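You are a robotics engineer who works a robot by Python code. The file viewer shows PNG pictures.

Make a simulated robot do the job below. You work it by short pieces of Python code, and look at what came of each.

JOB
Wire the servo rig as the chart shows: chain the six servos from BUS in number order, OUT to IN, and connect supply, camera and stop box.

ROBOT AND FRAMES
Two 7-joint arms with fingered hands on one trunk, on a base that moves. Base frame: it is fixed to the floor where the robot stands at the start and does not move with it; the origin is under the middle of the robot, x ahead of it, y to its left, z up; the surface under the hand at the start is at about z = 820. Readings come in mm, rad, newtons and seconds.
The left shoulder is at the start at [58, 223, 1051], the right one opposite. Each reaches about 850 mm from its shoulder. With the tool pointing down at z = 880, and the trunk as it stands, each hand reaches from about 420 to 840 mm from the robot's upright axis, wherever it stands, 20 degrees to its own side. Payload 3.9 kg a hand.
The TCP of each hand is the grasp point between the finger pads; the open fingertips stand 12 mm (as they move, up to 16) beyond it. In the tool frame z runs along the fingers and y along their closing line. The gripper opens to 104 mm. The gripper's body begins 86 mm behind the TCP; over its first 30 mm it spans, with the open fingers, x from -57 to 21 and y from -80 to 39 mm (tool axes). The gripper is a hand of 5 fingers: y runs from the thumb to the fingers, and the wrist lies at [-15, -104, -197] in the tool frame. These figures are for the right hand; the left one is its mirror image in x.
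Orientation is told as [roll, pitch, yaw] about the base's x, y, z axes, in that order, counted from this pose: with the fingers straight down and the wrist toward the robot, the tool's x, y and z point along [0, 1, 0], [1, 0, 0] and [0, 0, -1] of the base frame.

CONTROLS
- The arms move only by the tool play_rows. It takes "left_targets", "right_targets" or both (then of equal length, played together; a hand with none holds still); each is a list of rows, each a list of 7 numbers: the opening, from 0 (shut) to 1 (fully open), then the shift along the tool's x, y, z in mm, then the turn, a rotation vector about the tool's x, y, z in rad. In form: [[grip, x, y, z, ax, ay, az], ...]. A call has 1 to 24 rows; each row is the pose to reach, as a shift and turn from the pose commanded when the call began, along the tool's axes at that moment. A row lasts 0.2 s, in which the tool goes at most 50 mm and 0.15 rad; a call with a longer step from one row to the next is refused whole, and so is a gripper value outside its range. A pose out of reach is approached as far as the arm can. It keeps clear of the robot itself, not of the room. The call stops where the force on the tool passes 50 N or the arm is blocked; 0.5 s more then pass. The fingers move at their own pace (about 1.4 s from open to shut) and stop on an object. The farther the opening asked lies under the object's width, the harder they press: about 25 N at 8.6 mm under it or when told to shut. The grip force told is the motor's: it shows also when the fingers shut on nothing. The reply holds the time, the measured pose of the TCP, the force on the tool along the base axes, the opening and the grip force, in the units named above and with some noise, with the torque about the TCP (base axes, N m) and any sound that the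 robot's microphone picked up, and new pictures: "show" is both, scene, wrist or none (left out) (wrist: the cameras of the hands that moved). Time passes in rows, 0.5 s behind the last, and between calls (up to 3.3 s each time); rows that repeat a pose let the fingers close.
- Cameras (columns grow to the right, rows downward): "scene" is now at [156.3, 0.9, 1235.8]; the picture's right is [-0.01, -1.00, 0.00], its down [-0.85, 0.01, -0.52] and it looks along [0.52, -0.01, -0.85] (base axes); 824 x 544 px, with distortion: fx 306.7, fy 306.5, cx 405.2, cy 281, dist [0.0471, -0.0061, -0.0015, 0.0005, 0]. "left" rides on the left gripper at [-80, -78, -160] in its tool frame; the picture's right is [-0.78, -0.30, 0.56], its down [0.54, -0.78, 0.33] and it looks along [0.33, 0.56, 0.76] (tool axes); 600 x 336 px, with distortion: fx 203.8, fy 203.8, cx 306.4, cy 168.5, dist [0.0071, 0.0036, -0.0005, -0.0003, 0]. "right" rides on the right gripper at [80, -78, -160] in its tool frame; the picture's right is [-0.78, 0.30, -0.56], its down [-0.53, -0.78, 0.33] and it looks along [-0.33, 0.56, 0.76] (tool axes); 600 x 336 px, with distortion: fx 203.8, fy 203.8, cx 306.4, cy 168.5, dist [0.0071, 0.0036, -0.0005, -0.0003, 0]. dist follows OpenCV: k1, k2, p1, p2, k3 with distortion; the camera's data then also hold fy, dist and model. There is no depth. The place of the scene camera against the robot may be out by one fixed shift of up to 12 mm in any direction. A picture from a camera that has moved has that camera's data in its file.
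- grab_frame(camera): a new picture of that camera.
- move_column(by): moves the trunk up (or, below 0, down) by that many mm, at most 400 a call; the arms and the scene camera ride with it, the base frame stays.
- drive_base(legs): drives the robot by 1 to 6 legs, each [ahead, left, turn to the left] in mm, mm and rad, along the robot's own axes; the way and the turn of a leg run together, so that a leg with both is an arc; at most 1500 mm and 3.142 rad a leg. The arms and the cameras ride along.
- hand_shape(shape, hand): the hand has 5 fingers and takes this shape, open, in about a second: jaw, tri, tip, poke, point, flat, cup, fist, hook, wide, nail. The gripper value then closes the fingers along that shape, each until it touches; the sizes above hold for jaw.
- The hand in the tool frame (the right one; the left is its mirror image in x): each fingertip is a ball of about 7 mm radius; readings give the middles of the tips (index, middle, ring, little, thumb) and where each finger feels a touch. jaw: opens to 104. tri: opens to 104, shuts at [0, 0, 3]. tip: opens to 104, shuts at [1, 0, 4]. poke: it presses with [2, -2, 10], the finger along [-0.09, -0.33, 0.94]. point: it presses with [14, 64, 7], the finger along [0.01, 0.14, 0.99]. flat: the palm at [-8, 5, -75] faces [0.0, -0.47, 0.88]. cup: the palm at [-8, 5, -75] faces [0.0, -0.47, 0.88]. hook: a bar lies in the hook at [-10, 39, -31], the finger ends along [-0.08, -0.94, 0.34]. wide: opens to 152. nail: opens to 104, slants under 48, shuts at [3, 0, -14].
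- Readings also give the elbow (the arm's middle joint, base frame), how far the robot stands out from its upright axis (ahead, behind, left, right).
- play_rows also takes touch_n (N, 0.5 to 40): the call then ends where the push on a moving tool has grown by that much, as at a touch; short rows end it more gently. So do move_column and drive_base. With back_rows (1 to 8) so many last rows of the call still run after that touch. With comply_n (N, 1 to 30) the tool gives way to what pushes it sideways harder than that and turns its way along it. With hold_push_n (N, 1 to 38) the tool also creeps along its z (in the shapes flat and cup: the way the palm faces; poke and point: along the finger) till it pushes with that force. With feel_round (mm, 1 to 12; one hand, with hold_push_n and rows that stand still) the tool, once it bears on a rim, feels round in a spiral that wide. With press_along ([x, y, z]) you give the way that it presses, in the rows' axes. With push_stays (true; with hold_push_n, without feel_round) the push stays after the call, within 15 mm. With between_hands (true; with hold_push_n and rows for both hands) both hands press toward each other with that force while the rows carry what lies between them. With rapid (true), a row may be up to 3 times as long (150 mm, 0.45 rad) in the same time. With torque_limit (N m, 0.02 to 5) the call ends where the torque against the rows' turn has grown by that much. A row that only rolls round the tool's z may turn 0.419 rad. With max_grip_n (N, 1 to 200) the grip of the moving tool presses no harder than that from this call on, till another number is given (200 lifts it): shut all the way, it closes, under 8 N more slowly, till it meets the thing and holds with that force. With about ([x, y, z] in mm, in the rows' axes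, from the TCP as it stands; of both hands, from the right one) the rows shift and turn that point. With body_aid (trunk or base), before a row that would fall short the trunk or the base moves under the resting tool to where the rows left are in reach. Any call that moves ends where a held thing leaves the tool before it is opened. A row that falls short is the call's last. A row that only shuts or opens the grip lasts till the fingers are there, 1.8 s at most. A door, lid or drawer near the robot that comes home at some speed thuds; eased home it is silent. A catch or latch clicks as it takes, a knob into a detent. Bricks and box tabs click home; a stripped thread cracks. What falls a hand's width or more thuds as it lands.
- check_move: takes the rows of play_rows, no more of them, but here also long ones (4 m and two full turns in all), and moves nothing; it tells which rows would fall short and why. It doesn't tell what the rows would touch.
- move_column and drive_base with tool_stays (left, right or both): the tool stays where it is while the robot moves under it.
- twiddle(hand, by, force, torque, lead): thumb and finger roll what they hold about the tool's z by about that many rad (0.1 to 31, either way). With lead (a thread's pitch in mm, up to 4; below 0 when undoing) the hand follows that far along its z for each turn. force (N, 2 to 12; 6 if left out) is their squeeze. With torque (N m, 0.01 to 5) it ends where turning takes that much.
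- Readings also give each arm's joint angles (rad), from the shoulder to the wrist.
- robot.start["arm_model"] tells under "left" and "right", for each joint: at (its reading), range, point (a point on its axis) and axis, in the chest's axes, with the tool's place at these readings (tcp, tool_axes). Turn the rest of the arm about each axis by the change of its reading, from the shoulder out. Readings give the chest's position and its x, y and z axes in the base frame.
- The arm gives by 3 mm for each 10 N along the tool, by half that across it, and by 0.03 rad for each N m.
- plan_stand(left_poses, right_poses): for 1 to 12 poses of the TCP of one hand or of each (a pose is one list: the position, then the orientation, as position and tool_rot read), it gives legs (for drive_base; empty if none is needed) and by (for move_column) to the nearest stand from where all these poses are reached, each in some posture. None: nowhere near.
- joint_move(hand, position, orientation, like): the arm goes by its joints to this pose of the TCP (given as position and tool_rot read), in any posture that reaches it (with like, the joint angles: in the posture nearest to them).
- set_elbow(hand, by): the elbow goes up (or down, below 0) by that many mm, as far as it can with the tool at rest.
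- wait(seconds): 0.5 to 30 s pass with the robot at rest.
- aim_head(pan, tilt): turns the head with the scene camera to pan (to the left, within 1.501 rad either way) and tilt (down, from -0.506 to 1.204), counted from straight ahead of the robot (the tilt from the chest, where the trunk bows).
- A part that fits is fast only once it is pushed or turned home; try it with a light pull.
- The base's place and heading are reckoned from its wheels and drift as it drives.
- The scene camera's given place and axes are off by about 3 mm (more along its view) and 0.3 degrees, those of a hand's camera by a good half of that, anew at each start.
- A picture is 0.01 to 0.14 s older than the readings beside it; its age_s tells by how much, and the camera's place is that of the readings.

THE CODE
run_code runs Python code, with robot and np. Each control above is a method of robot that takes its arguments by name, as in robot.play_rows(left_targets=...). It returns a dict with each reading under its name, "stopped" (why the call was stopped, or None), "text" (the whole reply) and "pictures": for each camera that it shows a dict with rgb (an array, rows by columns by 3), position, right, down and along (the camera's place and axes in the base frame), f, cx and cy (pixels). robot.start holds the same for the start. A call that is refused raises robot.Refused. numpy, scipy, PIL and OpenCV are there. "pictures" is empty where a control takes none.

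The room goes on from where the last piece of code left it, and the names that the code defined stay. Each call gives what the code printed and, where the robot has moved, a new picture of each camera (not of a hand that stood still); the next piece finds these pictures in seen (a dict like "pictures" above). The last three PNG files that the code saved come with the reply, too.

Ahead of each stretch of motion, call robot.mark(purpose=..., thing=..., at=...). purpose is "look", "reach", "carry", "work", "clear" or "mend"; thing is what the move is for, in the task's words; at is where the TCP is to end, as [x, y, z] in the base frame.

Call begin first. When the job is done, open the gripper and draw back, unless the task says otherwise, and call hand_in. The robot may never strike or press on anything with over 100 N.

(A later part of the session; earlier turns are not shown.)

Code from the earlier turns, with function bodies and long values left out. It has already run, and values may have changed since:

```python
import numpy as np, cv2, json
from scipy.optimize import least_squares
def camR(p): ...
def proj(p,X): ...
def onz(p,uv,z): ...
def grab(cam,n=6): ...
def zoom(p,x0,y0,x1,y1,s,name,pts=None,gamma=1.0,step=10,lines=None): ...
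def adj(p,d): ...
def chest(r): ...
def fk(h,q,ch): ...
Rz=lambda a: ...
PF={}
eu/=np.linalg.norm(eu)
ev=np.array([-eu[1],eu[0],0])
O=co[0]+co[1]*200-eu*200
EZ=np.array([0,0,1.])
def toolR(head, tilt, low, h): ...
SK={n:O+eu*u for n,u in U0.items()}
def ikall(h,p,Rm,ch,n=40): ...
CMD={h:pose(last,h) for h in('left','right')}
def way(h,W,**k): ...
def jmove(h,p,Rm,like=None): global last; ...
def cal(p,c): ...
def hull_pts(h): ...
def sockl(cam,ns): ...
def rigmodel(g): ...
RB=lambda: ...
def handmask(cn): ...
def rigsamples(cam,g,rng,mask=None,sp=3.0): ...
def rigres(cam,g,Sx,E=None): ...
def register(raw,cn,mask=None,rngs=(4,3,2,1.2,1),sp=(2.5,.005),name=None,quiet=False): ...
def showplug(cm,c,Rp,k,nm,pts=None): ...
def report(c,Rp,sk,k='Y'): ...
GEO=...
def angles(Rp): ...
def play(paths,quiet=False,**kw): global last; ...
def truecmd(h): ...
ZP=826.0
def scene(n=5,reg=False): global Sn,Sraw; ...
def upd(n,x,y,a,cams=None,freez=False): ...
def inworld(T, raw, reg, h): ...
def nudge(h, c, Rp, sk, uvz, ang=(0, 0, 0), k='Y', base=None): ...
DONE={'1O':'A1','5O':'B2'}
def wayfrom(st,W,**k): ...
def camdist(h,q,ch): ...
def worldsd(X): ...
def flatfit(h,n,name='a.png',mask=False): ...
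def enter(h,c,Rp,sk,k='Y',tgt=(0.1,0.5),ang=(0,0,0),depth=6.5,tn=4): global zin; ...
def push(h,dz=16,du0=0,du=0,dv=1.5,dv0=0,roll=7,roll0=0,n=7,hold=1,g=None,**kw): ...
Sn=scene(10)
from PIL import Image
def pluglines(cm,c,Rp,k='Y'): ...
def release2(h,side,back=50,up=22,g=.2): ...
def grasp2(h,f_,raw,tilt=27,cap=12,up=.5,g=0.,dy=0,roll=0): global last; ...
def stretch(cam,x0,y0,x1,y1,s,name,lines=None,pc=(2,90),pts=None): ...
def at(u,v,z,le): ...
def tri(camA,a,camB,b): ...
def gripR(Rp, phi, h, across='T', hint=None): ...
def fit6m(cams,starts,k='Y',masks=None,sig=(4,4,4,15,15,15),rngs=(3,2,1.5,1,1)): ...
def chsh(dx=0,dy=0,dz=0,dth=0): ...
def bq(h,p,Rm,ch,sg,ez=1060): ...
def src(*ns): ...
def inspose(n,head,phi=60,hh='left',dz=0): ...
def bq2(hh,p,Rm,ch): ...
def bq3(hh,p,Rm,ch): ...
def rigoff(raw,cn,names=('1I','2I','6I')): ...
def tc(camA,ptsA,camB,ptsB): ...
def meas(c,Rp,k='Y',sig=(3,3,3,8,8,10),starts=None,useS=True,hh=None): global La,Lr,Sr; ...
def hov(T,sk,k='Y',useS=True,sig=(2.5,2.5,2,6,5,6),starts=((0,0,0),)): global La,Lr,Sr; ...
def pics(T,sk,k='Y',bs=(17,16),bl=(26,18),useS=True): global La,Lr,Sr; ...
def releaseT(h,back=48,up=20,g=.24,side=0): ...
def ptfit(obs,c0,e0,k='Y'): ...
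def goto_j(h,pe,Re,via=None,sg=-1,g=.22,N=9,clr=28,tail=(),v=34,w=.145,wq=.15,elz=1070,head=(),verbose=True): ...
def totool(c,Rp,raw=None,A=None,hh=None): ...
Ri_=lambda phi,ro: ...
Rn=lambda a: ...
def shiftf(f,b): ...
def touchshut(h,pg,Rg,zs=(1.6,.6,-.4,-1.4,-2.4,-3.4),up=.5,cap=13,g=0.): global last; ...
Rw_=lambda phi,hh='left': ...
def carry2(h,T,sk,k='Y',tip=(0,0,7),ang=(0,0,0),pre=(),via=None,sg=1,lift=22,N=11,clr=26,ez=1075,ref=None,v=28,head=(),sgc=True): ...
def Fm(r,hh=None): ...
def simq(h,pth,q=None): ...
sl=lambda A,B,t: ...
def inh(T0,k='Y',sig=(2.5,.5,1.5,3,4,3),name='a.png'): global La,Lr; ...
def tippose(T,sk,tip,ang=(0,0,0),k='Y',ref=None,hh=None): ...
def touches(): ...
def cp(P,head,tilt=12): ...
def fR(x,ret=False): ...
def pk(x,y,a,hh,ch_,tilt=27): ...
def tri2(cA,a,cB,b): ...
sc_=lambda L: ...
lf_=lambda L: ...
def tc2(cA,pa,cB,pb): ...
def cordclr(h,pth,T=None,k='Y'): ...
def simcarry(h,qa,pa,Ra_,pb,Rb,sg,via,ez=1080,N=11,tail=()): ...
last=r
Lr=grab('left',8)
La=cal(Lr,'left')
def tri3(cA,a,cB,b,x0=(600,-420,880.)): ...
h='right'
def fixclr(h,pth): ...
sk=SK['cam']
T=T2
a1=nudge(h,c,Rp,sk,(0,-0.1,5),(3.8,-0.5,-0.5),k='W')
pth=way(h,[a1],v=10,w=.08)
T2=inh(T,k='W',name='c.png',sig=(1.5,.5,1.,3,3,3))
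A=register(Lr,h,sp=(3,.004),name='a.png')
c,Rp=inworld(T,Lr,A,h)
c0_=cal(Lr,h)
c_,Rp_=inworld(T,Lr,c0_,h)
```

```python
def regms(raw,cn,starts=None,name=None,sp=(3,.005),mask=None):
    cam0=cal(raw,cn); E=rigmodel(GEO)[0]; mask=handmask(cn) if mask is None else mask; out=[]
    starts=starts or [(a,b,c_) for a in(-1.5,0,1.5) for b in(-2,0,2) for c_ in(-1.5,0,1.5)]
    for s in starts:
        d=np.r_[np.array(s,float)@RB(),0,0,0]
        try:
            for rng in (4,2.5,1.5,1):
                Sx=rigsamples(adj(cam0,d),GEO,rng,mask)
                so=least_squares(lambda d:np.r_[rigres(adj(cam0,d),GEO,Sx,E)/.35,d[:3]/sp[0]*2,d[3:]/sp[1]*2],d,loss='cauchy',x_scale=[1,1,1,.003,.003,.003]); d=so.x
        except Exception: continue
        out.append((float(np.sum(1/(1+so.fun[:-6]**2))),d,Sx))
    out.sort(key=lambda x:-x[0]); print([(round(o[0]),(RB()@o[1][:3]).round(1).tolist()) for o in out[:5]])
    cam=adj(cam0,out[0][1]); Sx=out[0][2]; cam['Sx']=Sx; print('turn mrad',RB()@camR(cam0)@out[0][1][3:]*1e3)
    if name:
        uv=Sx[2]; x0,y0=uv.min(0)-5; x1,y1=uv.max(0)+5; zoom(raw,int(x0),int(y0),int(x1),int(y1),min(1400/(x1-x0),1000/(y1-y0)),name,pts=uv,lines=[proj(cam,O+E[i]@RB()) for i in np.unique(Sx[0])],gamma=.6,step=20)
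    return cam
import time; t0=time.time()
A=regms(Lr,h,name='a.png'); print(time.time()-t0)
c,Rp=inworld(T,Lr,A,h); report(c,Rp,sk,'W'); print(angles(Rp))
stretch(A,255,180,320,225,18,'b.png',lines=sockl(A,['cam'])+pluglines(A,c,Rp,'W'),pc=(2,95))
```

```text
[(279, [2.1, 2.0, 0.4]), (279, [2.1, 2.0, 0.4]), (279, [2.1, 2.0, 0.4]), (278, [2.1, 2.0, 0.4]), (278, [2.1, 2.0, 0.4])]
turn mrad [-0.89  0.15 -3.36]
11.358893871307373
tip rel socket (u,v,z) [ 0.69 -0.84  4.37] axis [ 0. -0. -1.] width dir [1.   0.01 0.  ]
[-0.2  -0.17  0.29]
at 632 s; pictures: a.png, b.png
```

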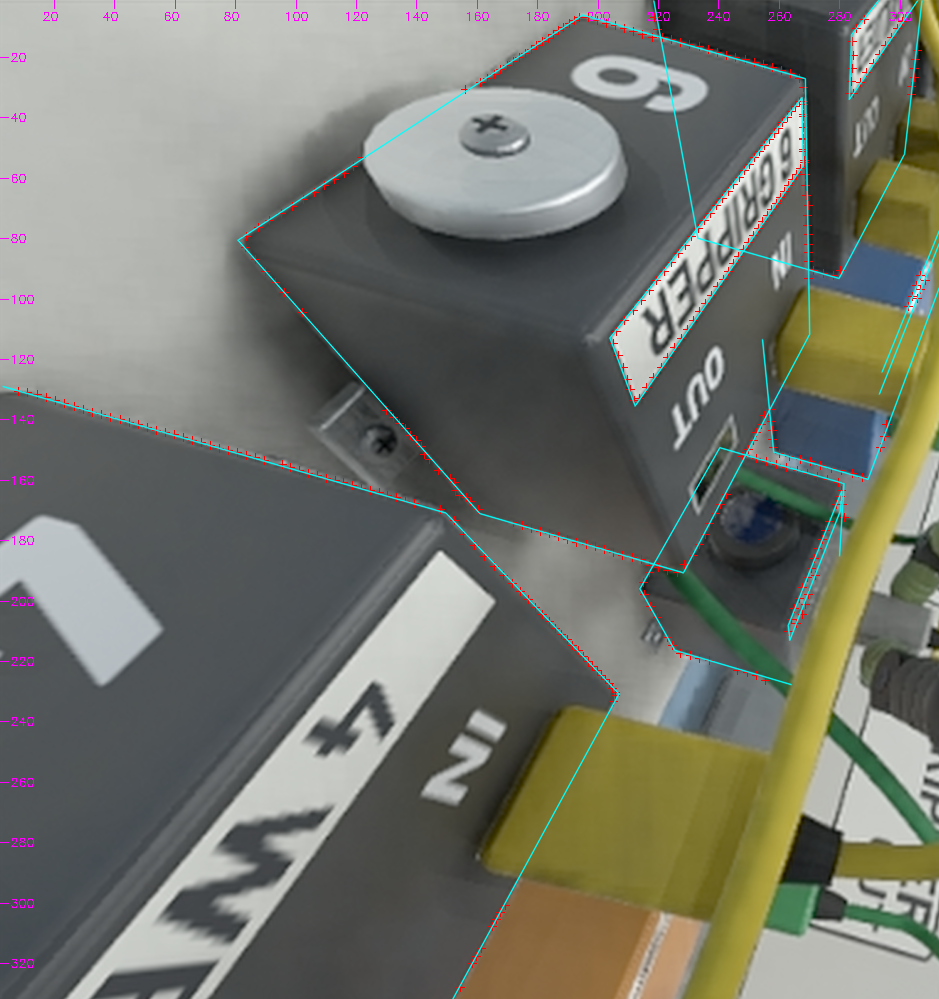

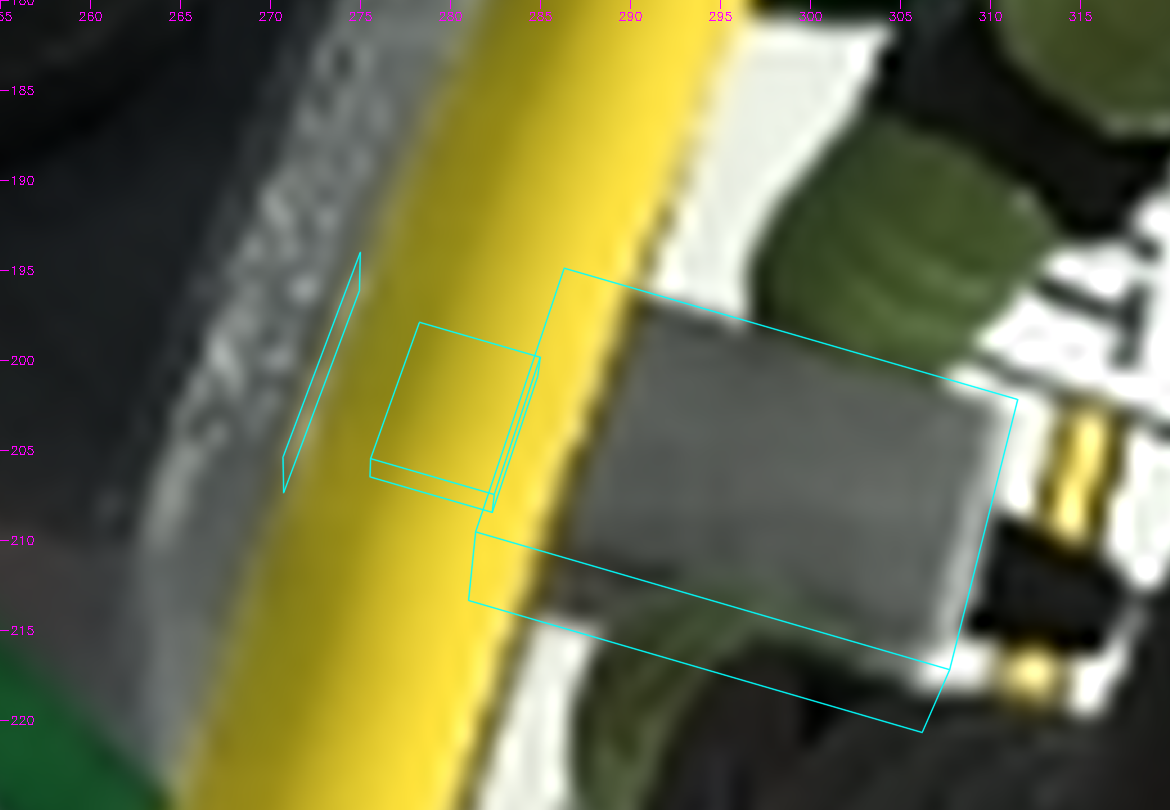

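```python
robot.mark(purpose='work',thing='push the white plug into the camera VIDEO socket',at=[float(x) for x in tippose(T,sk,(0,0,-7),k='W')[0]])
def picsm(T,sk,k,prev=None,bl=(32,22),name='a.png'):
    global La,Lr,dreg
    grab(h,1); Lr=grab(h,8); La=regms(Lr,h,starts=prev); c,Rp=inworld(T,Lr,La,h); report(c,Rp,sk,k); print('angles',angles(Rp))
    n=[min(SK,key=lambda n:np.linalg.norm(SK[n]-sk))]
    u,v=proj(La,sk+EZ*10)[0].round().astype(int); stretch(La,u-bl[0],v-bl[1],u+bl[0],v+bl[1],18,name,lines=sockl(La,n)+pluglines(La,c,Rp,k),pc=(2,95)); return c,Rp
enter(h,c,Rp,sk,k='W',tgt=(-0.1,-0.1),depth=5.5,tn=2.5)
Fm(last); touches()
c,Rp=picsm(T,sk,'W')
```

```text
t 634.1 stopped stopped in row 7 (right hand): the force on the tool changed by as much as was asked; the commanded pose now lies on the row's line, as far along as the tool got
  right [765.9  54.5 894.8] dcmd [0. 0. 0.] drot [0. 0. 0.] F [-0.6, -0.7, -0.3] T [0.0, 0.02, -0.03] w 12.6 gf 7.5 q [ 1.6   0.18 -1.54  0.93 -1.02  0.34  1.23] 
    tips [-0.4, 13.3, 3.9] [0.5, -13.0, 2.7]
   right_touch [[-0.6, 7.6, 3.7], None, None, None, [0.0, -7.9, 2.9]]
   right joints allow a turn about the tool's z of [2.793, -1.396]
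   stopped in row 7 (right hand) the force on the tool changed by as much as was asked; the commanded pose now lies on the row's line, as far along as the tool got
moved [ 0.04  1.84 -6.2 ] -> tip z about -1.8
F uvz [ 0.5 -0.7 -0.3] heard None
touch pts [array([-9. , -3.5, 20.9]), array([ 6.5, -4.6, 19.7])] mid [-1.25 -4.05 20.3 ]
[(295, [1.3, 1.1, -1.3]), (295, [1.3, 1.1, -1.3]), (295, [1.3, 1.1, -1.3]), (295, [1.3, 1.1, -1.3]), (295, [1.3, 1.1, -1.3])]
turn mrad [ 1.08 -0.55 -2.05]
tip rel socket (u,v,z) [-0.44  0.16 -1.99] axis [-0.   -0.01 -1.  ] width dir [ 1.    0.01 -0.  ]
angles [ 0.22 -0.28  0.29]
at 634 s; pictures: scene, right, a.png
```

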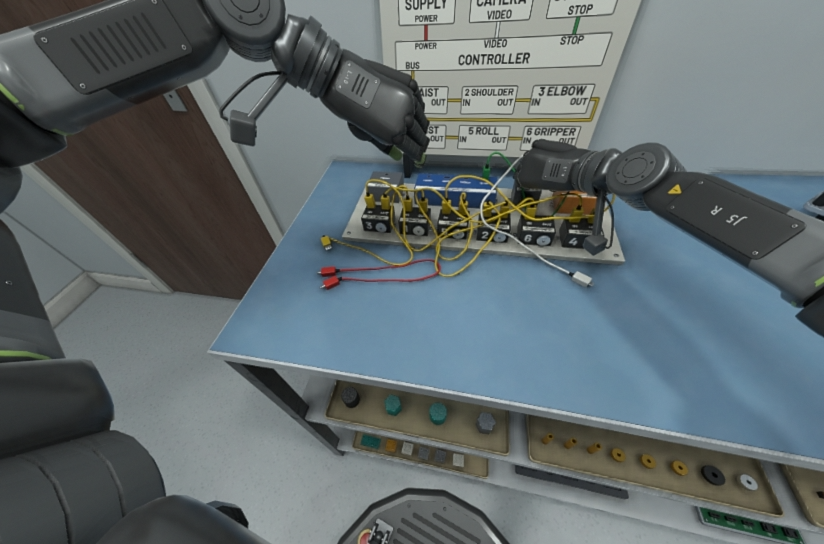

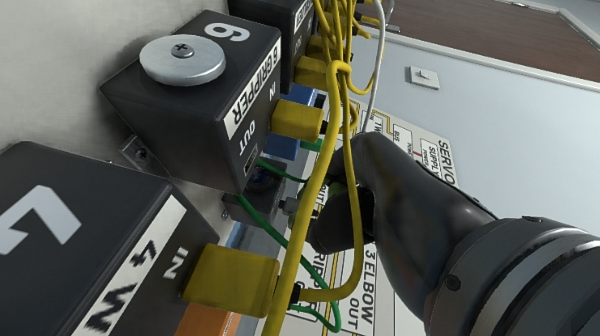

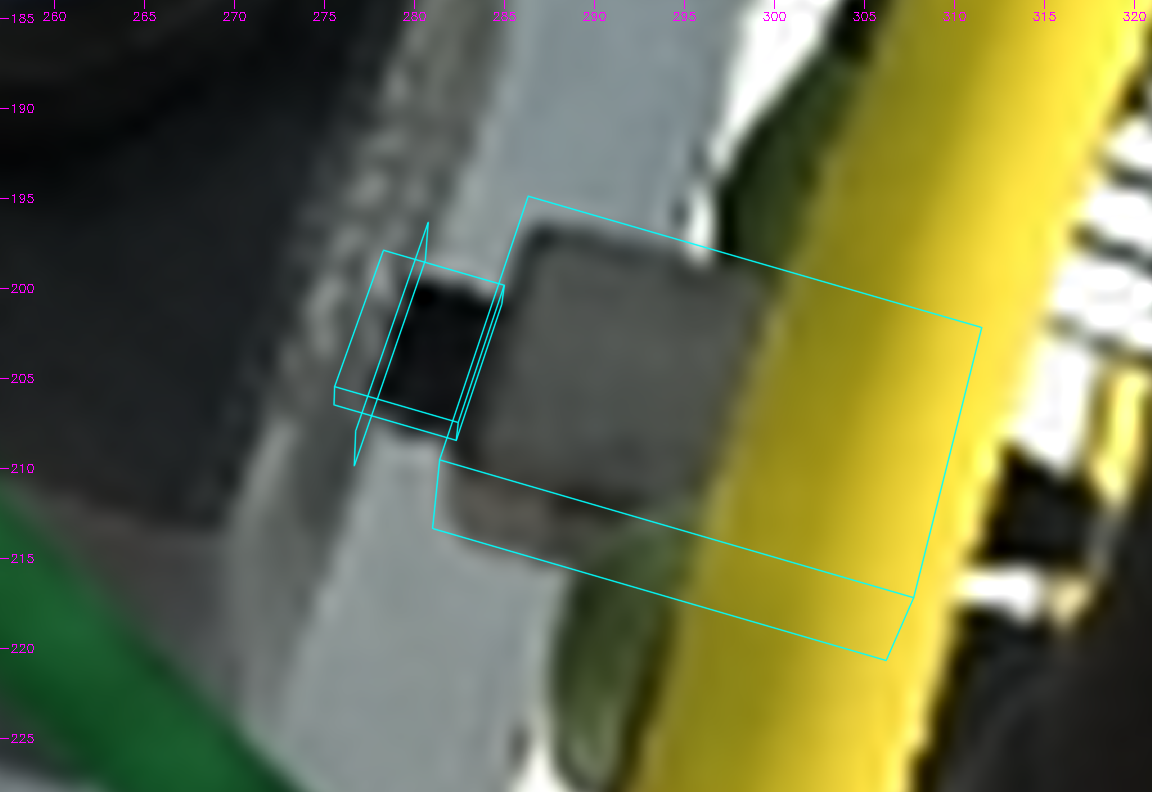

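```python
r=push(h,dz=15,du=1.8,dv=2.2,roll=4,n=8)
Fm(r); touches()
c,Rp=picsm(T,sk,'W')
```

```text
t 636.4 stopped None
  right [765.7  55.4 884.8] dcmd [-2.16  1.96  5.78] drot [ 0.37 -0.51 -0.25] F [-2.8, -0.2, 10.0] T [0.07, 0.01, -0.01] w 9.7 gf 11.9 q [ 1.51  0.17 -1.42  0.89 -0.98  0.35  1.1 ] 
    tips [0.5, 14.2, 4.2] [-4.0, -11.1, 2.0]
   right_touch [[-0.1, 9.7, 4.0], None, None, None, [-2.9, -5.7, 2.1]]
   right joints allow a turn about the tool's z of [1.571, -1.396]
   heard snap
F uvz [-0.5 -2.8 10. ] heard snap
touch pts [array([-12.1,  -3.4,  11.2]), array([ 3.7, -4. , 12.4])] mid [-4.2 -3.7 11.8]
[(266, [0.7, 0.9, -0.5]), (265, [0.7, 0.9, -0.5]), (265, [0.7, 0.9, -0.5]), (265, [0.7, 0.9, -0.5]), (265, [0.7, 0.9, -0.5])]
turn mrad [ 0.77  2.74 -1.51]
tip rel socket (u,v,z) [ -1.89   1.99 -10.42] axis [-0.08  0.01 -1.  ] width dir [ 1.    0.01 -0.08]
angles [4.59 0.46 0.31]
at 636 s; pictures: scene, right, a.png
```

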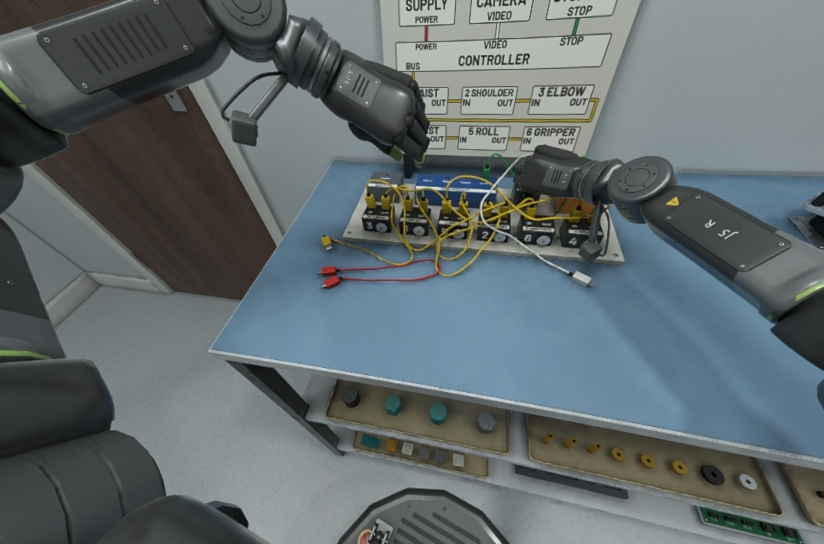

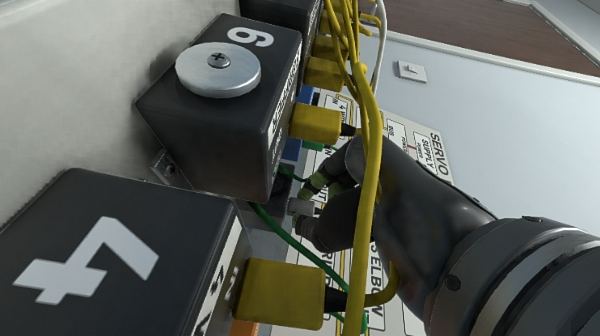

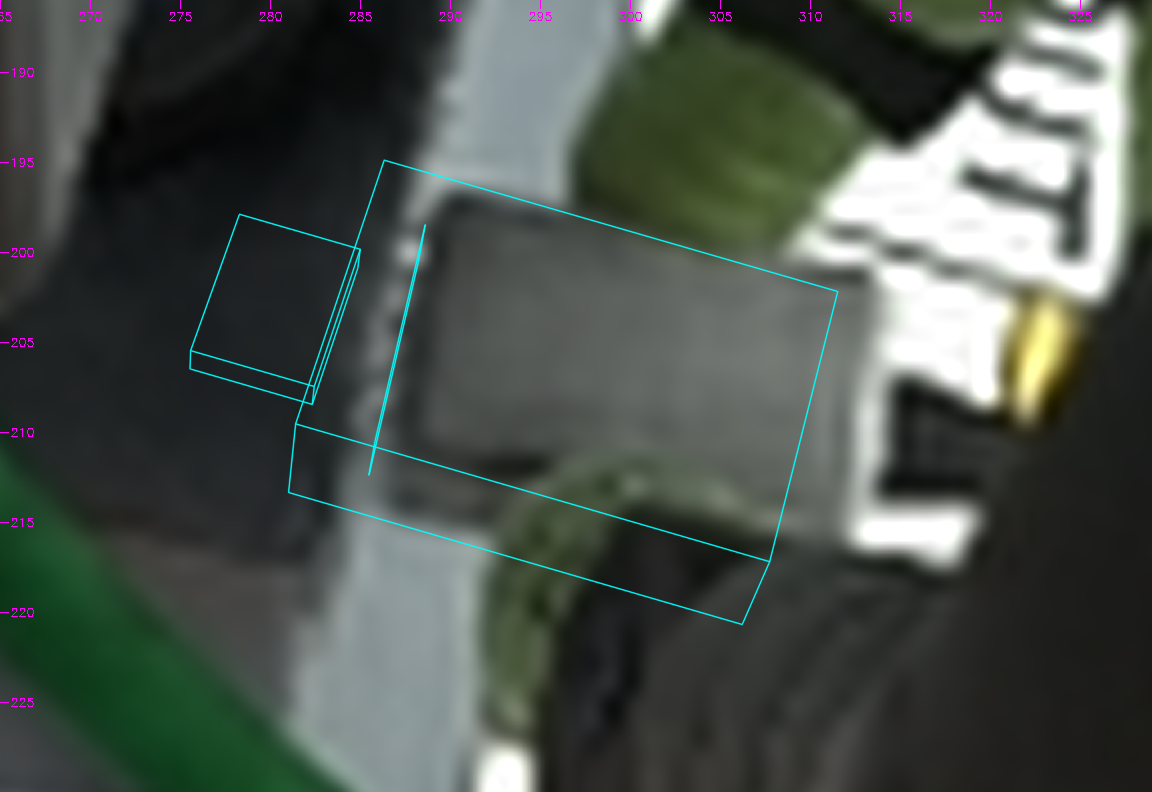

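```python
DONE['cam']='W2'
rows,end=release2(h,0,back=38,up=68)
q_=rows[-1][0]
end=(q_-ev*40+EZ*68+eu*8,end[1],.24)
pth=rows+wayfrom(rows[-1],[(q_-ev*14+EZ*16,end[1],.22),end],v=16,rnd=8)
robot.mark(purpose='clear',thing='white plug in the camera',at=[float(x) for x in end[0]])
r=play({h:pth},touch_n=16)
print(r.get('heard'))
scene(10); zoom(Sn,440,140,630,300,6,'a.png',gamma=.8)
a_=onz(Sn,[[581,278]],ZP+2)[0]; b_=onz(Sn,[[591,284.5]],ZP)[0]; hd=np.degrees(np.arctan2(*(b_-a_)[[1,0]])); print(a_,hd)
f_=upd('W1',a_[0],a_[1],hd); showplug(Sn,f_[:3],Rz(np.radians(f_[3])),'W','b.png')
```

```text
t 640.9 stopped None
  right [725.5  35.8 957.4] dcmd [-0.57 -0.48  1.1 ] drot [-0.06 -0.2  -0.25] F [-0.7, -0.2, -0.3] T [0.0, -0.02, 0.0] w 22.3 gf 0.1 q [ 1.8   0.35 -1.74  1.25 -1.01  0.19  1.51] 
    tips [-0.1, 20.7, 4.4] [0.5, -21.0, 2.8]
   right joints allow a turn about the tool's z of [4.014, -3.316]
None
[585.59 -80.9  828.  ] -112.7609919985637
W1 [ 585.2   -80.91  826.   -109.91] 4.1
at 641 s; pictures: scene, right, a.png, b.png
```

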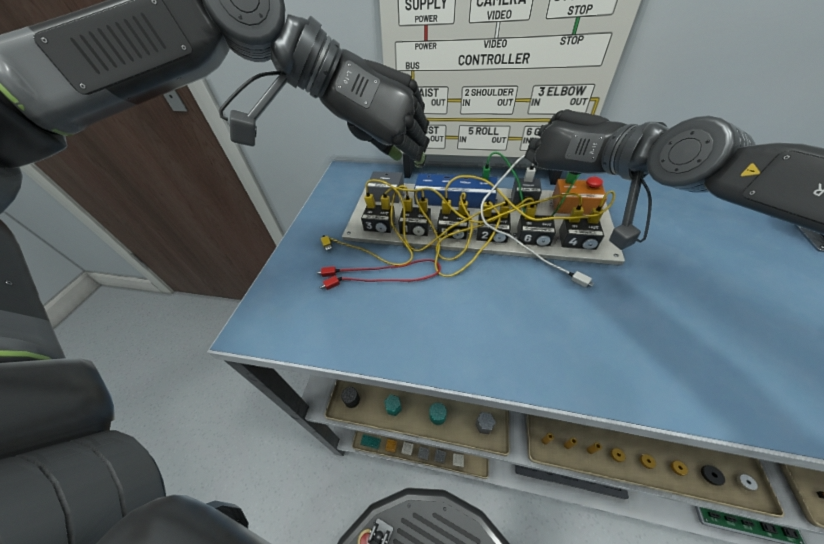

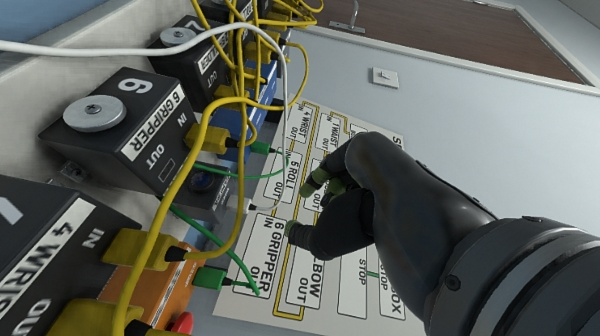

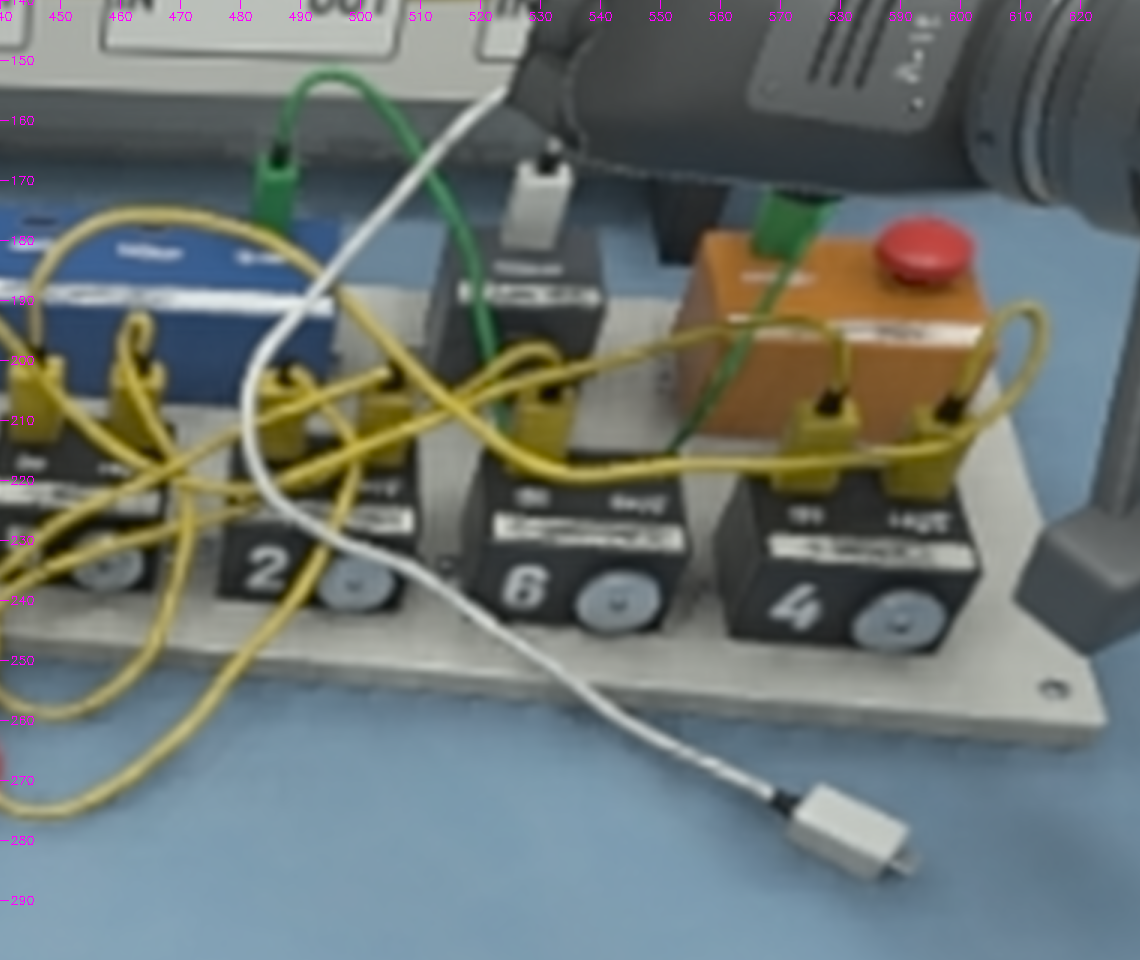

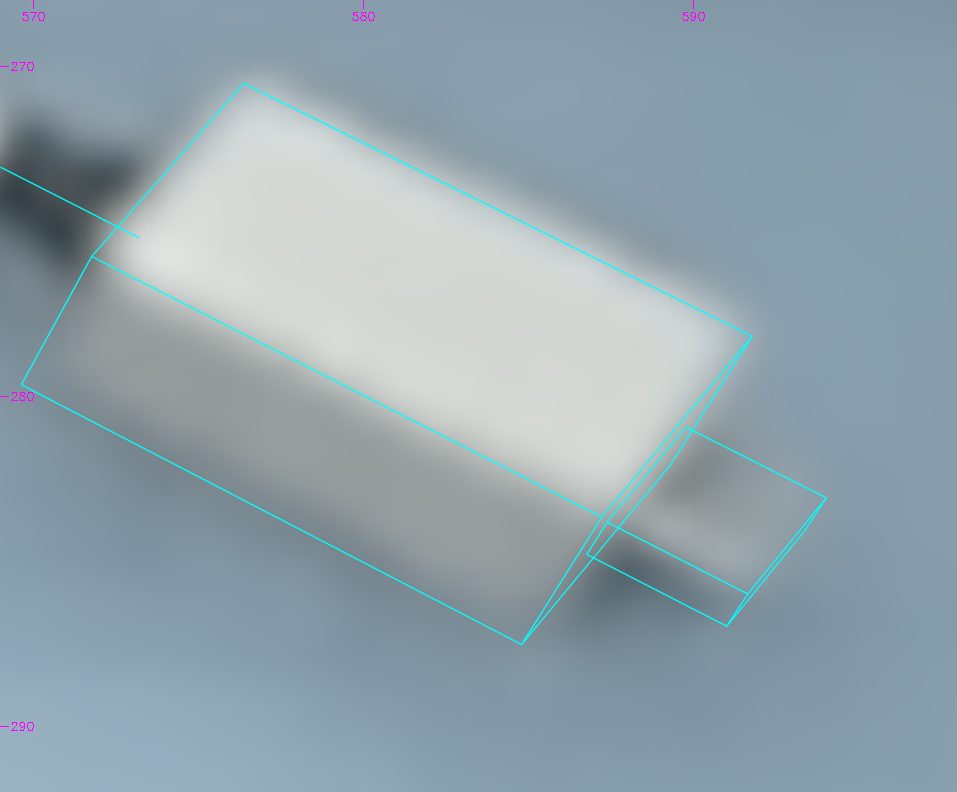

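```python
h='left'; Hh,rr=hull_pts(h); ch=chest(last)
for a,t in ((-110,27),(-110,22),(-95,27)):
    pg,Rg=pk(585.2,-80.9,a,h,ch,t); Y=(pg+Hh@Rg.T-O)@RB().T; print(a,t,Y.round().astype(int).tolist()); print('   ',(worldsd(pg+Hh@Rg.T)-rr).round(),bq(h,pg,Rg,ch,-1)); cordclr(h,[(pg,Rg,0)])
print('plug',RB()@(PF['W1'][:3]-O),'board edge',[(RB()@(onz(Sn,[p],833)[0]-O)).round() for p in [(560,255.5),(500,251),(623,260)]])
```

```text
-110 27 [[343, -165, 145], [244, -130, 135], [288, -109, 85], [351, -47, -32], [364, -55, -34], [375, -63, -26], [335, -36, 7], [395, -64, 15], [372, -66, 51], [342, -119, 19], [308, -48, 41], [320, -140, 119]]
    [153. 103.  63.   1.  -1.   7.  -0.  15.  41.  35.  30. 145.] [ 1.75  0.42 -1.79  1.54  1.32 -0.62  1.1 ] m0.78 ez1062 cd106
cord clear [154.  70.  59.  63.  70.  67.  19.  34.  35.  75.  19. 136.  43.  68.  74.  90.] at end [154.  70.  59.  63.  70.  67.  19.  34.  35.  75.  19. 136.  43.  68.  74.  90.]
-110 22 [[356, -174, 144], [257, -139, 143], [297, -115, 91], [352, -47, -27], [364, -55, -30], [376, -63, -24], [338, -38, 14], [399, -66, 16], [378, -71, 53], [346, -122, 22], [314, -52, 49], [332, -148, 122]]
    [153. 115.  72.   5.   3.  10.   6.  18.  46.  37.  37. 147.] [ 1.72  0.4  -1.72  1.55  1.23 -0.74  1.11] m0.80 ez1055 cd106
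cord clear [162.  82.  68.  59.  66.  66.  15.  37.  40.  78.  26. 143.  49.  75.  80.  90.] at end [162.  82.  68.  59.  66.  66.  15.  37.  40.  78.  26. 143.  49.  75.  80.  90.]
-95 27 [[360, -176, 145], [256, -168, 135], [293, -136, 85], [338, -59, -32], [352, -64, -34], [365, -68, -26], [319, -53, 7], [384, -64, 15], [362, -73, 51], [348, -131, 19], [297, -72, 41], [332, -158, 119]]
    [153. 115.  75.   1.  -1.   7.   8.  16.  45.  35.  41. 145.] [ 1.75  0.41 -1.79  1.66  0.96 -0.79  1.64] m0.78 ez1062 cd106
cord clear [165. 105.  83.  69.  74.  70.  29.  34.  42.  88.  43. 150.  49.  79.  87.  91.] at end [165. 105.  83.  69.  74.  70.  29.  34.  42.  88.  43. 150.  49.  79.  87.  91.]
plug [ 392.36 -104.46  -40.25] board edge [array([363., -60., -33.]), array([260., -61., -33.]), array([462., -58., -33.])]
at 641 s; pictures: none, as the robot has not moved
```

```python
h='right'; CMD[h]=(truecmd(h),CMD[h][1]); p0,R0_=CMD[h]
pthR=goto_j(h,np.array([490,-330,1030.]),toolR(45,55,'index',h),via=[np.array([640,-60,1020.])],sg=1,g=.24,N=9,v=42,elz=1085,head=[(p0-ev*25+EZ*28,R0_,.24)])
oR=simq(h,pthR); cordclr(h,pthR); fixclr(h,pthR)
h='left'
pg,Rg=pk(585.2,-80.9,-110,h,ch,18)
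pthL=goto_j(h,pg+EZ*50,Rg,via=[np.array([530,60,975.])],sg=-1,g=.24,N=9,tail=[(pg+EZ*13,Rg,.24)],elz=1080,v=38)
oL=simq(h,pthL); cordclr(h,pthL)
def armpts(hh,q):
    p,Rm,pts,_=fk(hh,q,ch); Hh,rr=hull_pts(hh); return np.r_[p+Hh@Rm.T,[p],np.linspace(pts[3],pts[5],6)],np.r_[rr,25,[55]*6]
def gap(oL,oR,lag):
    n=max(len(oL)+lag,len(oR)); out=[]
    for i in range(n):
        A_,ra=armpts('left',oL[min(max(i-lag,0),len(oL)-1),:7]); B_,rb=armpts('right',oR[min(i,len(oR)-1),:7]); out.append((np.linalg.norm(A_[:,None]-B_[None],axis=2)-ra[:,None]-rb[None]).min())
    return np.round(out)
print(len(pthL),len(pthR),gap(oL,oR,0),gap(oL,oR,3))
```

```text
cost 3.3
[ 1.95  0.39 -1.88  1.38 -1.02  0.12  1.67] [701.  30. 984.] 106 1122 nose head  100 elev  -82 | z head   17 tilt   62 | y head  103 elev   7
[ 1.95  0.52 -1.81  1.47 -0.85  0.28  1.27] [679.  -4. 997.] 106 1121 nose head    4 elev  -85 | z head   21 tilt   65 | y head  111 elev  -1
[ 1.97  0.66 -1.75  1.55 -0.7   0.48  0.92] [ 648.  -45. 1013.] 106 1120 nose head  -22 elev  -79 | z head   28 tilt   68 | y head  121 elev  -8
[ 1.99  0.85 -1.73  1.6  -0.57  0.75  0.66] [ 611. -116. 1021.] 106 1116 nose head  -25 elev  -75 | z head   35 tilt   68 | y head  130 elev -13
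[ 2.03  1.08 -1.72  1.6  -0.49  1.07  0.56] [ 565. -218. 1027.] 104 1108 nose head  -33 elev  -78 | z head   40 tilt   64 | y head  135 elev -11
[ 2.09  1.32 -1.72  1.55 -0.44  1.44  0.7 ] [ 490. -330. 1030.] 90 1092 nose head -134 elev  -83 | z head   44 tilt   54 | y head  135 elev   0
min clear [107. 143. 111.  99.  97. 105. 134.  79.  98.  74. 158. 130.]
13 rows: every row is in reach
camdist min 85.0 err 0.0 q end [ 1.74  1.32 -1.29  1.55 -0.54  1.48  0.79] clear [107. 143. 111.  99.  97. 105. 134.  79.  98.  74. 158. 130.]
cord clear [103. 121.  93. 113. 103.  89. 114.  44.  67.  58. 133. 115.  80. 100.  78.  69.] at end [485. 477. 423. 340. 332. 336. 380. 361. 399. 368. 414. 482. 418. 422. 402. 313.]
fixture clear [118. 165. 161. 237. 226. 218. 253. 211. 214. 162. 245. 161.]
cost 4.1
[ 2.31  1.14 -1.9   1.77  2.29 -0.96 -1.46] [ 540.  211. 1019.] 90 1138 nose head  170 elev  -63 | z head  -10 tilt   35 | y head -100 elev   0
[ 2.21  1.06 -1.88  1.82  2.24 -0.72 -0.79] [ 544.  147. 1002.] 105 1136 nose head -149 elev  -39 | z head  -34 tilt   21 | y head  -74 elev  17
[ 2.13  0.93 -1.86  1.82  2.13 -0.65 -0.22] [537.  87. 981.] 106 1136 nose head -137 elev  -18 | z head  -82 tilt   18 | y head  -53 elev  16
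[ 2.07  0.77 -1.85  1.76  1.95 -0.64  0.27] [544.  32. 954.] 106 1137 nose head -128 elev   -7 | z head -108 tilt   21 | y head  -40 elev   8
[ 2.02  0.56 -1.87  1.67  1.7  -0.66  0.72] [564. -21. 918.] 106 1137 nose head -119 elev   -6 | z head -116 tilt   21 | y head  -29 elev   1
[ 1.99  0.34 -1.92  1.56  1.41 -0.7   1.14] [588. -75. 882.] 106 1134 nose head -110 elev  -10 | z head -109 tilt   17 | y head  -19 elev   0
min clear [164. 133.  89.   6.  14.  22.  25.  28.  60.  51.  49. 161.]
16 rows: every row is in reach
camdist min 92.0 err 0.001 q end [ 2.29  0.05 -2.53  1.56  1.76 -0.16  1.23] clear [164. 133.  89.   6.  14.  22.  25.  28.  60.  51.  49. 161.]
cord clear [174.  98.  79.  23.  32.  41.  11.  38.  50.  81.  40. 157.  62.  87.  88.  69.] at end [174.  98.  79.  44.  53.  55.  11.  38.  50.  81.  40. 157.  62.  87.  88.  83.]
16 13 [155. 145. 147. 157. 168. 181. 199. 218. 236. 251. 266. 277. 256. 215. 205. 205.] [155. 158. 174. 196. 212. 225. 243. 266. 288. 311. 329. 338. 333. 312. 292. 256. 215. 205. 205.]
at 641 s; pictures: scene
```

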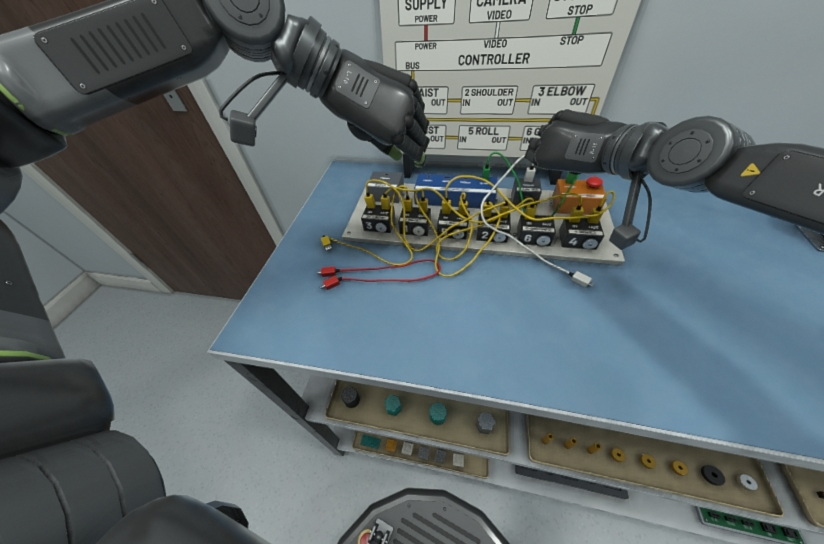

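```python
def jlin(h,pe,Re,sg,ez=1075,show=True):
    ch=chest(last); q0=np.array(last[h+'_joint angles']); Hh,rr=hull_pts(h)
    S_=[x for x in ikall(h,pe,Re,ch,120) if x[0][5]*sg>0 and x[2][2]>980]
    x=max(S_,key=lambda s:min(s[1],.45)-abs(s[2][2]-ez)/300-.05*np.linalg.norm(s[0]-q0)); qb=x[0]; print(qb,round(x[1],2),x[2].round())
    Qs=[q0+(qb-q0)*t for t in np.linspace(0,1,11)]; pt_=[(*fk(h,q,ch)[:2],0) for q in Qs]
    print([p[0].round().astype(int).tolist() for p in pt_]); cordclr(h,pt_)
    print('world',np.min([worldsd(p+Hh@Rm.T)-rr for p,Rm,_ in pt_],0).round(),'camdist',round(min(camdist(h,q,ch) for q in Qs))); return qb,pt_
ph=pg+EZ*60-ev*8
qb,pt_=jlin('left',ph,Rg,-1)
print([(RB()@(p+Rm@[52,25,-29]-O)).round().astype(int).tolist() for p,Rm,_ in pt_])
```

```text
[ 1.77  0.39 -1.57  1.59  1.24 -0.96  1.08] 0.79 [ 382.  305. 1071.]
[[540, 211, 1019], [547, 197, 1003], [555, 180, 987], [561, 159, 972], [568, 135, 958], [573, 107, 944], [577, 76, 931], [581, 41, 919], [582, 3, 908], [582, -36, 899], [580, -77, 892]]
cord clear [188. 131.  87.  11.  12.  28.  42.  55.  83.  70.  63. 169.  96. 103.  92.  50.] at end [207. 132. 102.  32.  40.  49.  49.  55.  83. 101.  84. 192.  96. 125. 119.  76.]
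world [211. 173. 126.  35.  37.  47.  55.  69.  96.  98.  89. 205.] camdist 90
[[131, -66, 207], [146, -52, 187], [162, -40, 167], [179, -30, 148], [198, -23, 130], [219, -19, 113], [242, -19, 97], [267, -23, 81], [293, -30, 66], [322, -41, 51], [353, -56, 38]]
at 641 s; pictures: none, as the robot has not moved
```

```python
ph=pg+EZ*85-ev*40
qb,pt_=jlin('left',ph,Rg,-1)
print([(RB()@(p+Rm@[52,25,-29]-O)).round().astype(int).tolist() for p,Rm,_ in pt_])
p2=wayfrom((ph,Rg,.24),[(pg+EZ*35-ev*6,Rg,.24),(pg+EZ*13,Rg,.24)],v=25,rnd=15); simq('left',p2,qb); cordclr('left',p2)
```

```text
[ 1.76  0.4  -1.49  1.7   1.2  -1.08  1.16] 0.8 [ 381.  308. 1072.]
[[540, 211, 1019], [543, 195, 1003], [546, 176, 988], [549, 154, 975], [551, 129, 962], [553, 100, 950], [555, 68, 940], [555, 33, 931], [554, -5, 923], [552, -44, 919], [549, -85, 917]]
cord clear [216. 166. 118.  32.  38.  53.  62.  84. 107.  98.  90. 198. 123. 130. 121.  72.] at end [246. 172. 139.  71.  77.  87.  87.  93. 121. 141. 114. 228. 133. 164. 159. 109.]
world [233. 210. 161.  67.  70.  81.  93. 104. 134. 123. 128. 233.] camdist 90
[[131, -66, 207], [148, -57, 187], [165, -49, 168], [183, -44, 150], [203, -41, 134], [223, -40, 119], [246, -43, 105], [270, -49, 93], [296, -58, 81], [324, -71, 71], [353, -88, 63]]
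camdist min 106.0 err 0.001 q end [ 1.63  0.38 -1.54  1.56  1.13 -0.94  1.05] clear [164. 133.  89.   6.  14.  22.  25.  28.  60.  51.  49. 161.]
cord clear [174.  98.  79.  34.  44.  51.  11.  38.  50.  81.  40. 157.  62.  87.  88.  80.] at end [174.  98.  79.  44.  53.  55.  11.  38.  50.  81.  40. 157.  62.  87.  88.  83.]
at 641 s; pictures: none, as the robot has not moved
```

```python
robot.mark(purpose='clear',thing='right hand away from the rig',at=[490.,-330.,1030.])
r=play({'right':pthR}); print(r.get('heard'))
h='left'
robot.mark(purpose='reach',thing='second white lead plug',at=[float(x) for x in pg])
r=jmove(h,ph,Rg,like=qb)
if not r['stopped']:
    r=play({h:p2+[p2[-1]]})
    f_,T_,raw=flatfit(h,'W1',mask=True); PF['W1']=f_
    Image.fromarray(cv2.resize(raw['rgb'],None,fx=2,fy=2,interpolation=cv2.INTER_CUBIC)).save('l.png')
```

```text
t 644.5 stopped None
  right [ 488.6 -330.1 1029.4] dcmd [-1.4 -0.1 -0.6] drot [-0.16 -0.08 -0.13] F [0.3, -0.5, 0.2] T [0.03, 0.01, 0.03] w 22.3 gf 0.1 q [ 1.74  1.32 -1.28  1.55 -0.54  1.48  0.79] 
    tips [-0.1, 20.7, 4.4] [0.5, -21.0, 2.8]
   right joints allow a turn about the tool's z of [4.538, -6.109]
None
t 648.5 stopped None
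  left [549.3 -85.1 917.6] dcmd [ 0.6  -0.35  0.27] drot [-0.05  0.02 -0.05] F [-0.2, 0.1, -0.6] T [-0.01, 0.01, 0.01] w 23.0 gf 0.1 q [ 1.74  0.4  -1.46  1.71  1.19 -1.1   1.15] 
    tips [-0.3, 19.1, 4.1] [0.3, -19.5, 3.1]
t 649.9 stopped None
  left [588.9 -74.7 846. ] dcmd [1.34 0.59 0.67] drot [-0.03  0.07 -0.11] F [0.9, 0.6, -0.9] T [0.0, 0.02, 0.0] w 23.0 gf 0.0 q [ 1.6   0.38 -1.5   1.56  1.12 -0.96  1.03] 
    tips [-0.3, 19.1, 4.1] [0.3, -19.5, 3.1]
   left joints allow a turn about the tool's z of [1.745, -2.094]
W1 hand cam [ 586.01  -80.03  826.   -108.8 ] 5.2 was [ 585.2   -80.91  826.   -109.91] tag-reading [-0.92 -0.89 -0.53]
T [ 1.4  -0.29 20.02] yaw 1.4
at 650 s; pictures: scene, right, left, a.png, l.png
```

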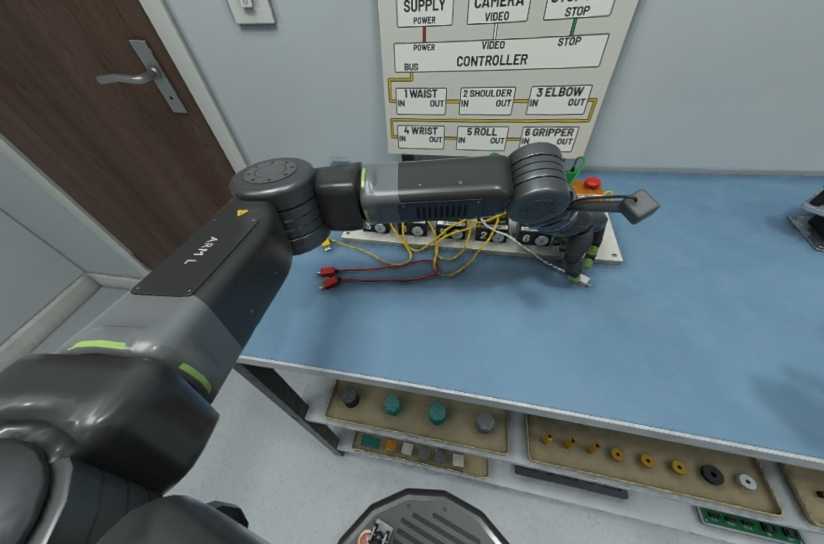

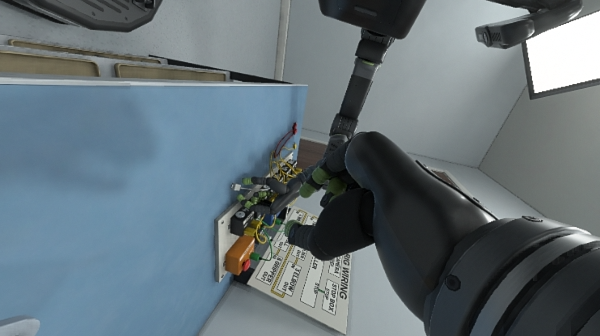

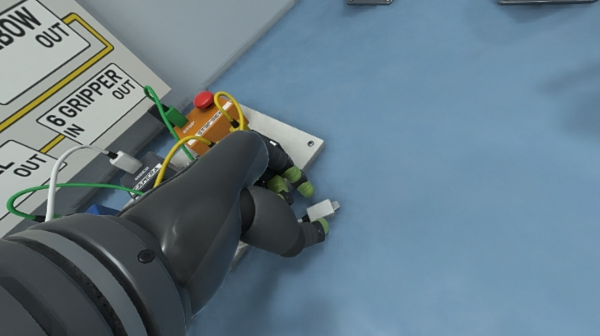

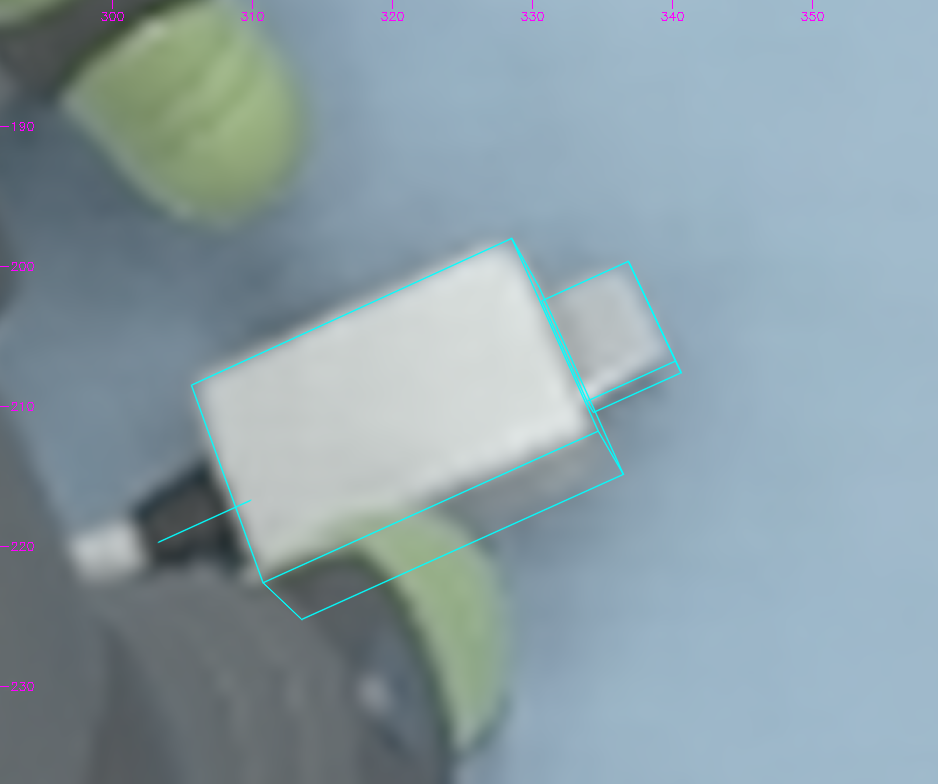

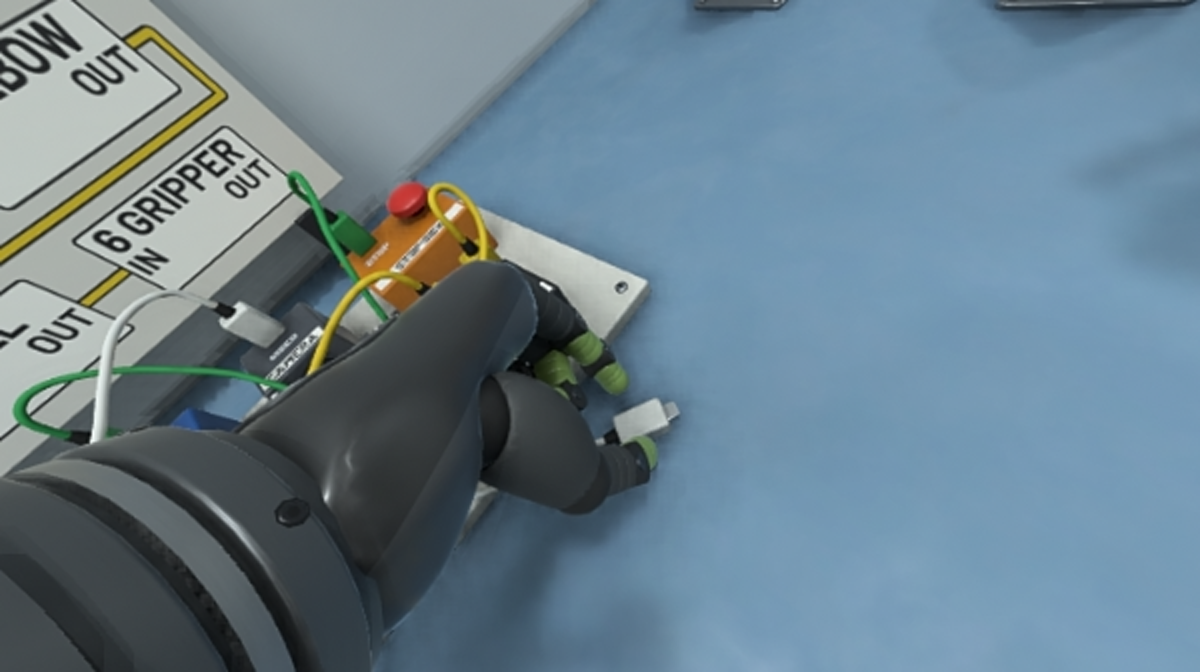

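```python
grasp2(h,shiftf(f_,1.2),raw,tilt=18,cap=12)
T=inh((np.array([-3.7,1.3,7.4]),Rw_(72)),k='W')
```

```text
t 653.8 stopped None
  left [586.  -74.1 833.2] dcmd [-0.65 -0.73 -0.2 ] drot [ 0.09  0.14 -0.21] F [-0.1, 0.5, 0.7] T [-0.03, -0.02, 0.01] w 10.5 gf 11.9 q [ 1.58  0.39 -1.5   1.57  1.07 -0.96  1.07] 
    tips [-1.7, 11.1, 4.4] [-0.6, -13.2, 2.7]
   left_touch [[-1.4, 7.5, 3.5], None, None, None, [0.0, -7.8, 3.1]]
   left joints allow a turn about the tool's z of [1.745, -2.094]
   a touch in row 4; it went on from row 7 
pinch z by reading 829.8717366375637
in hand: shift [-0.46  0.51 -2.55] turn(roll,pitch,yaw) [-1.36  3.48 -2.67] score 54.9 62
[-2.37  1.57  9.96] [-0.93 -0.05  0.37] [-0.04  1.    0.04] phi 68.6
centre z 824.6 rel pinch (axis,W,T) [-4.79 -0.61  4.93]
at 654 s; pictures: scene, left, a.png
```

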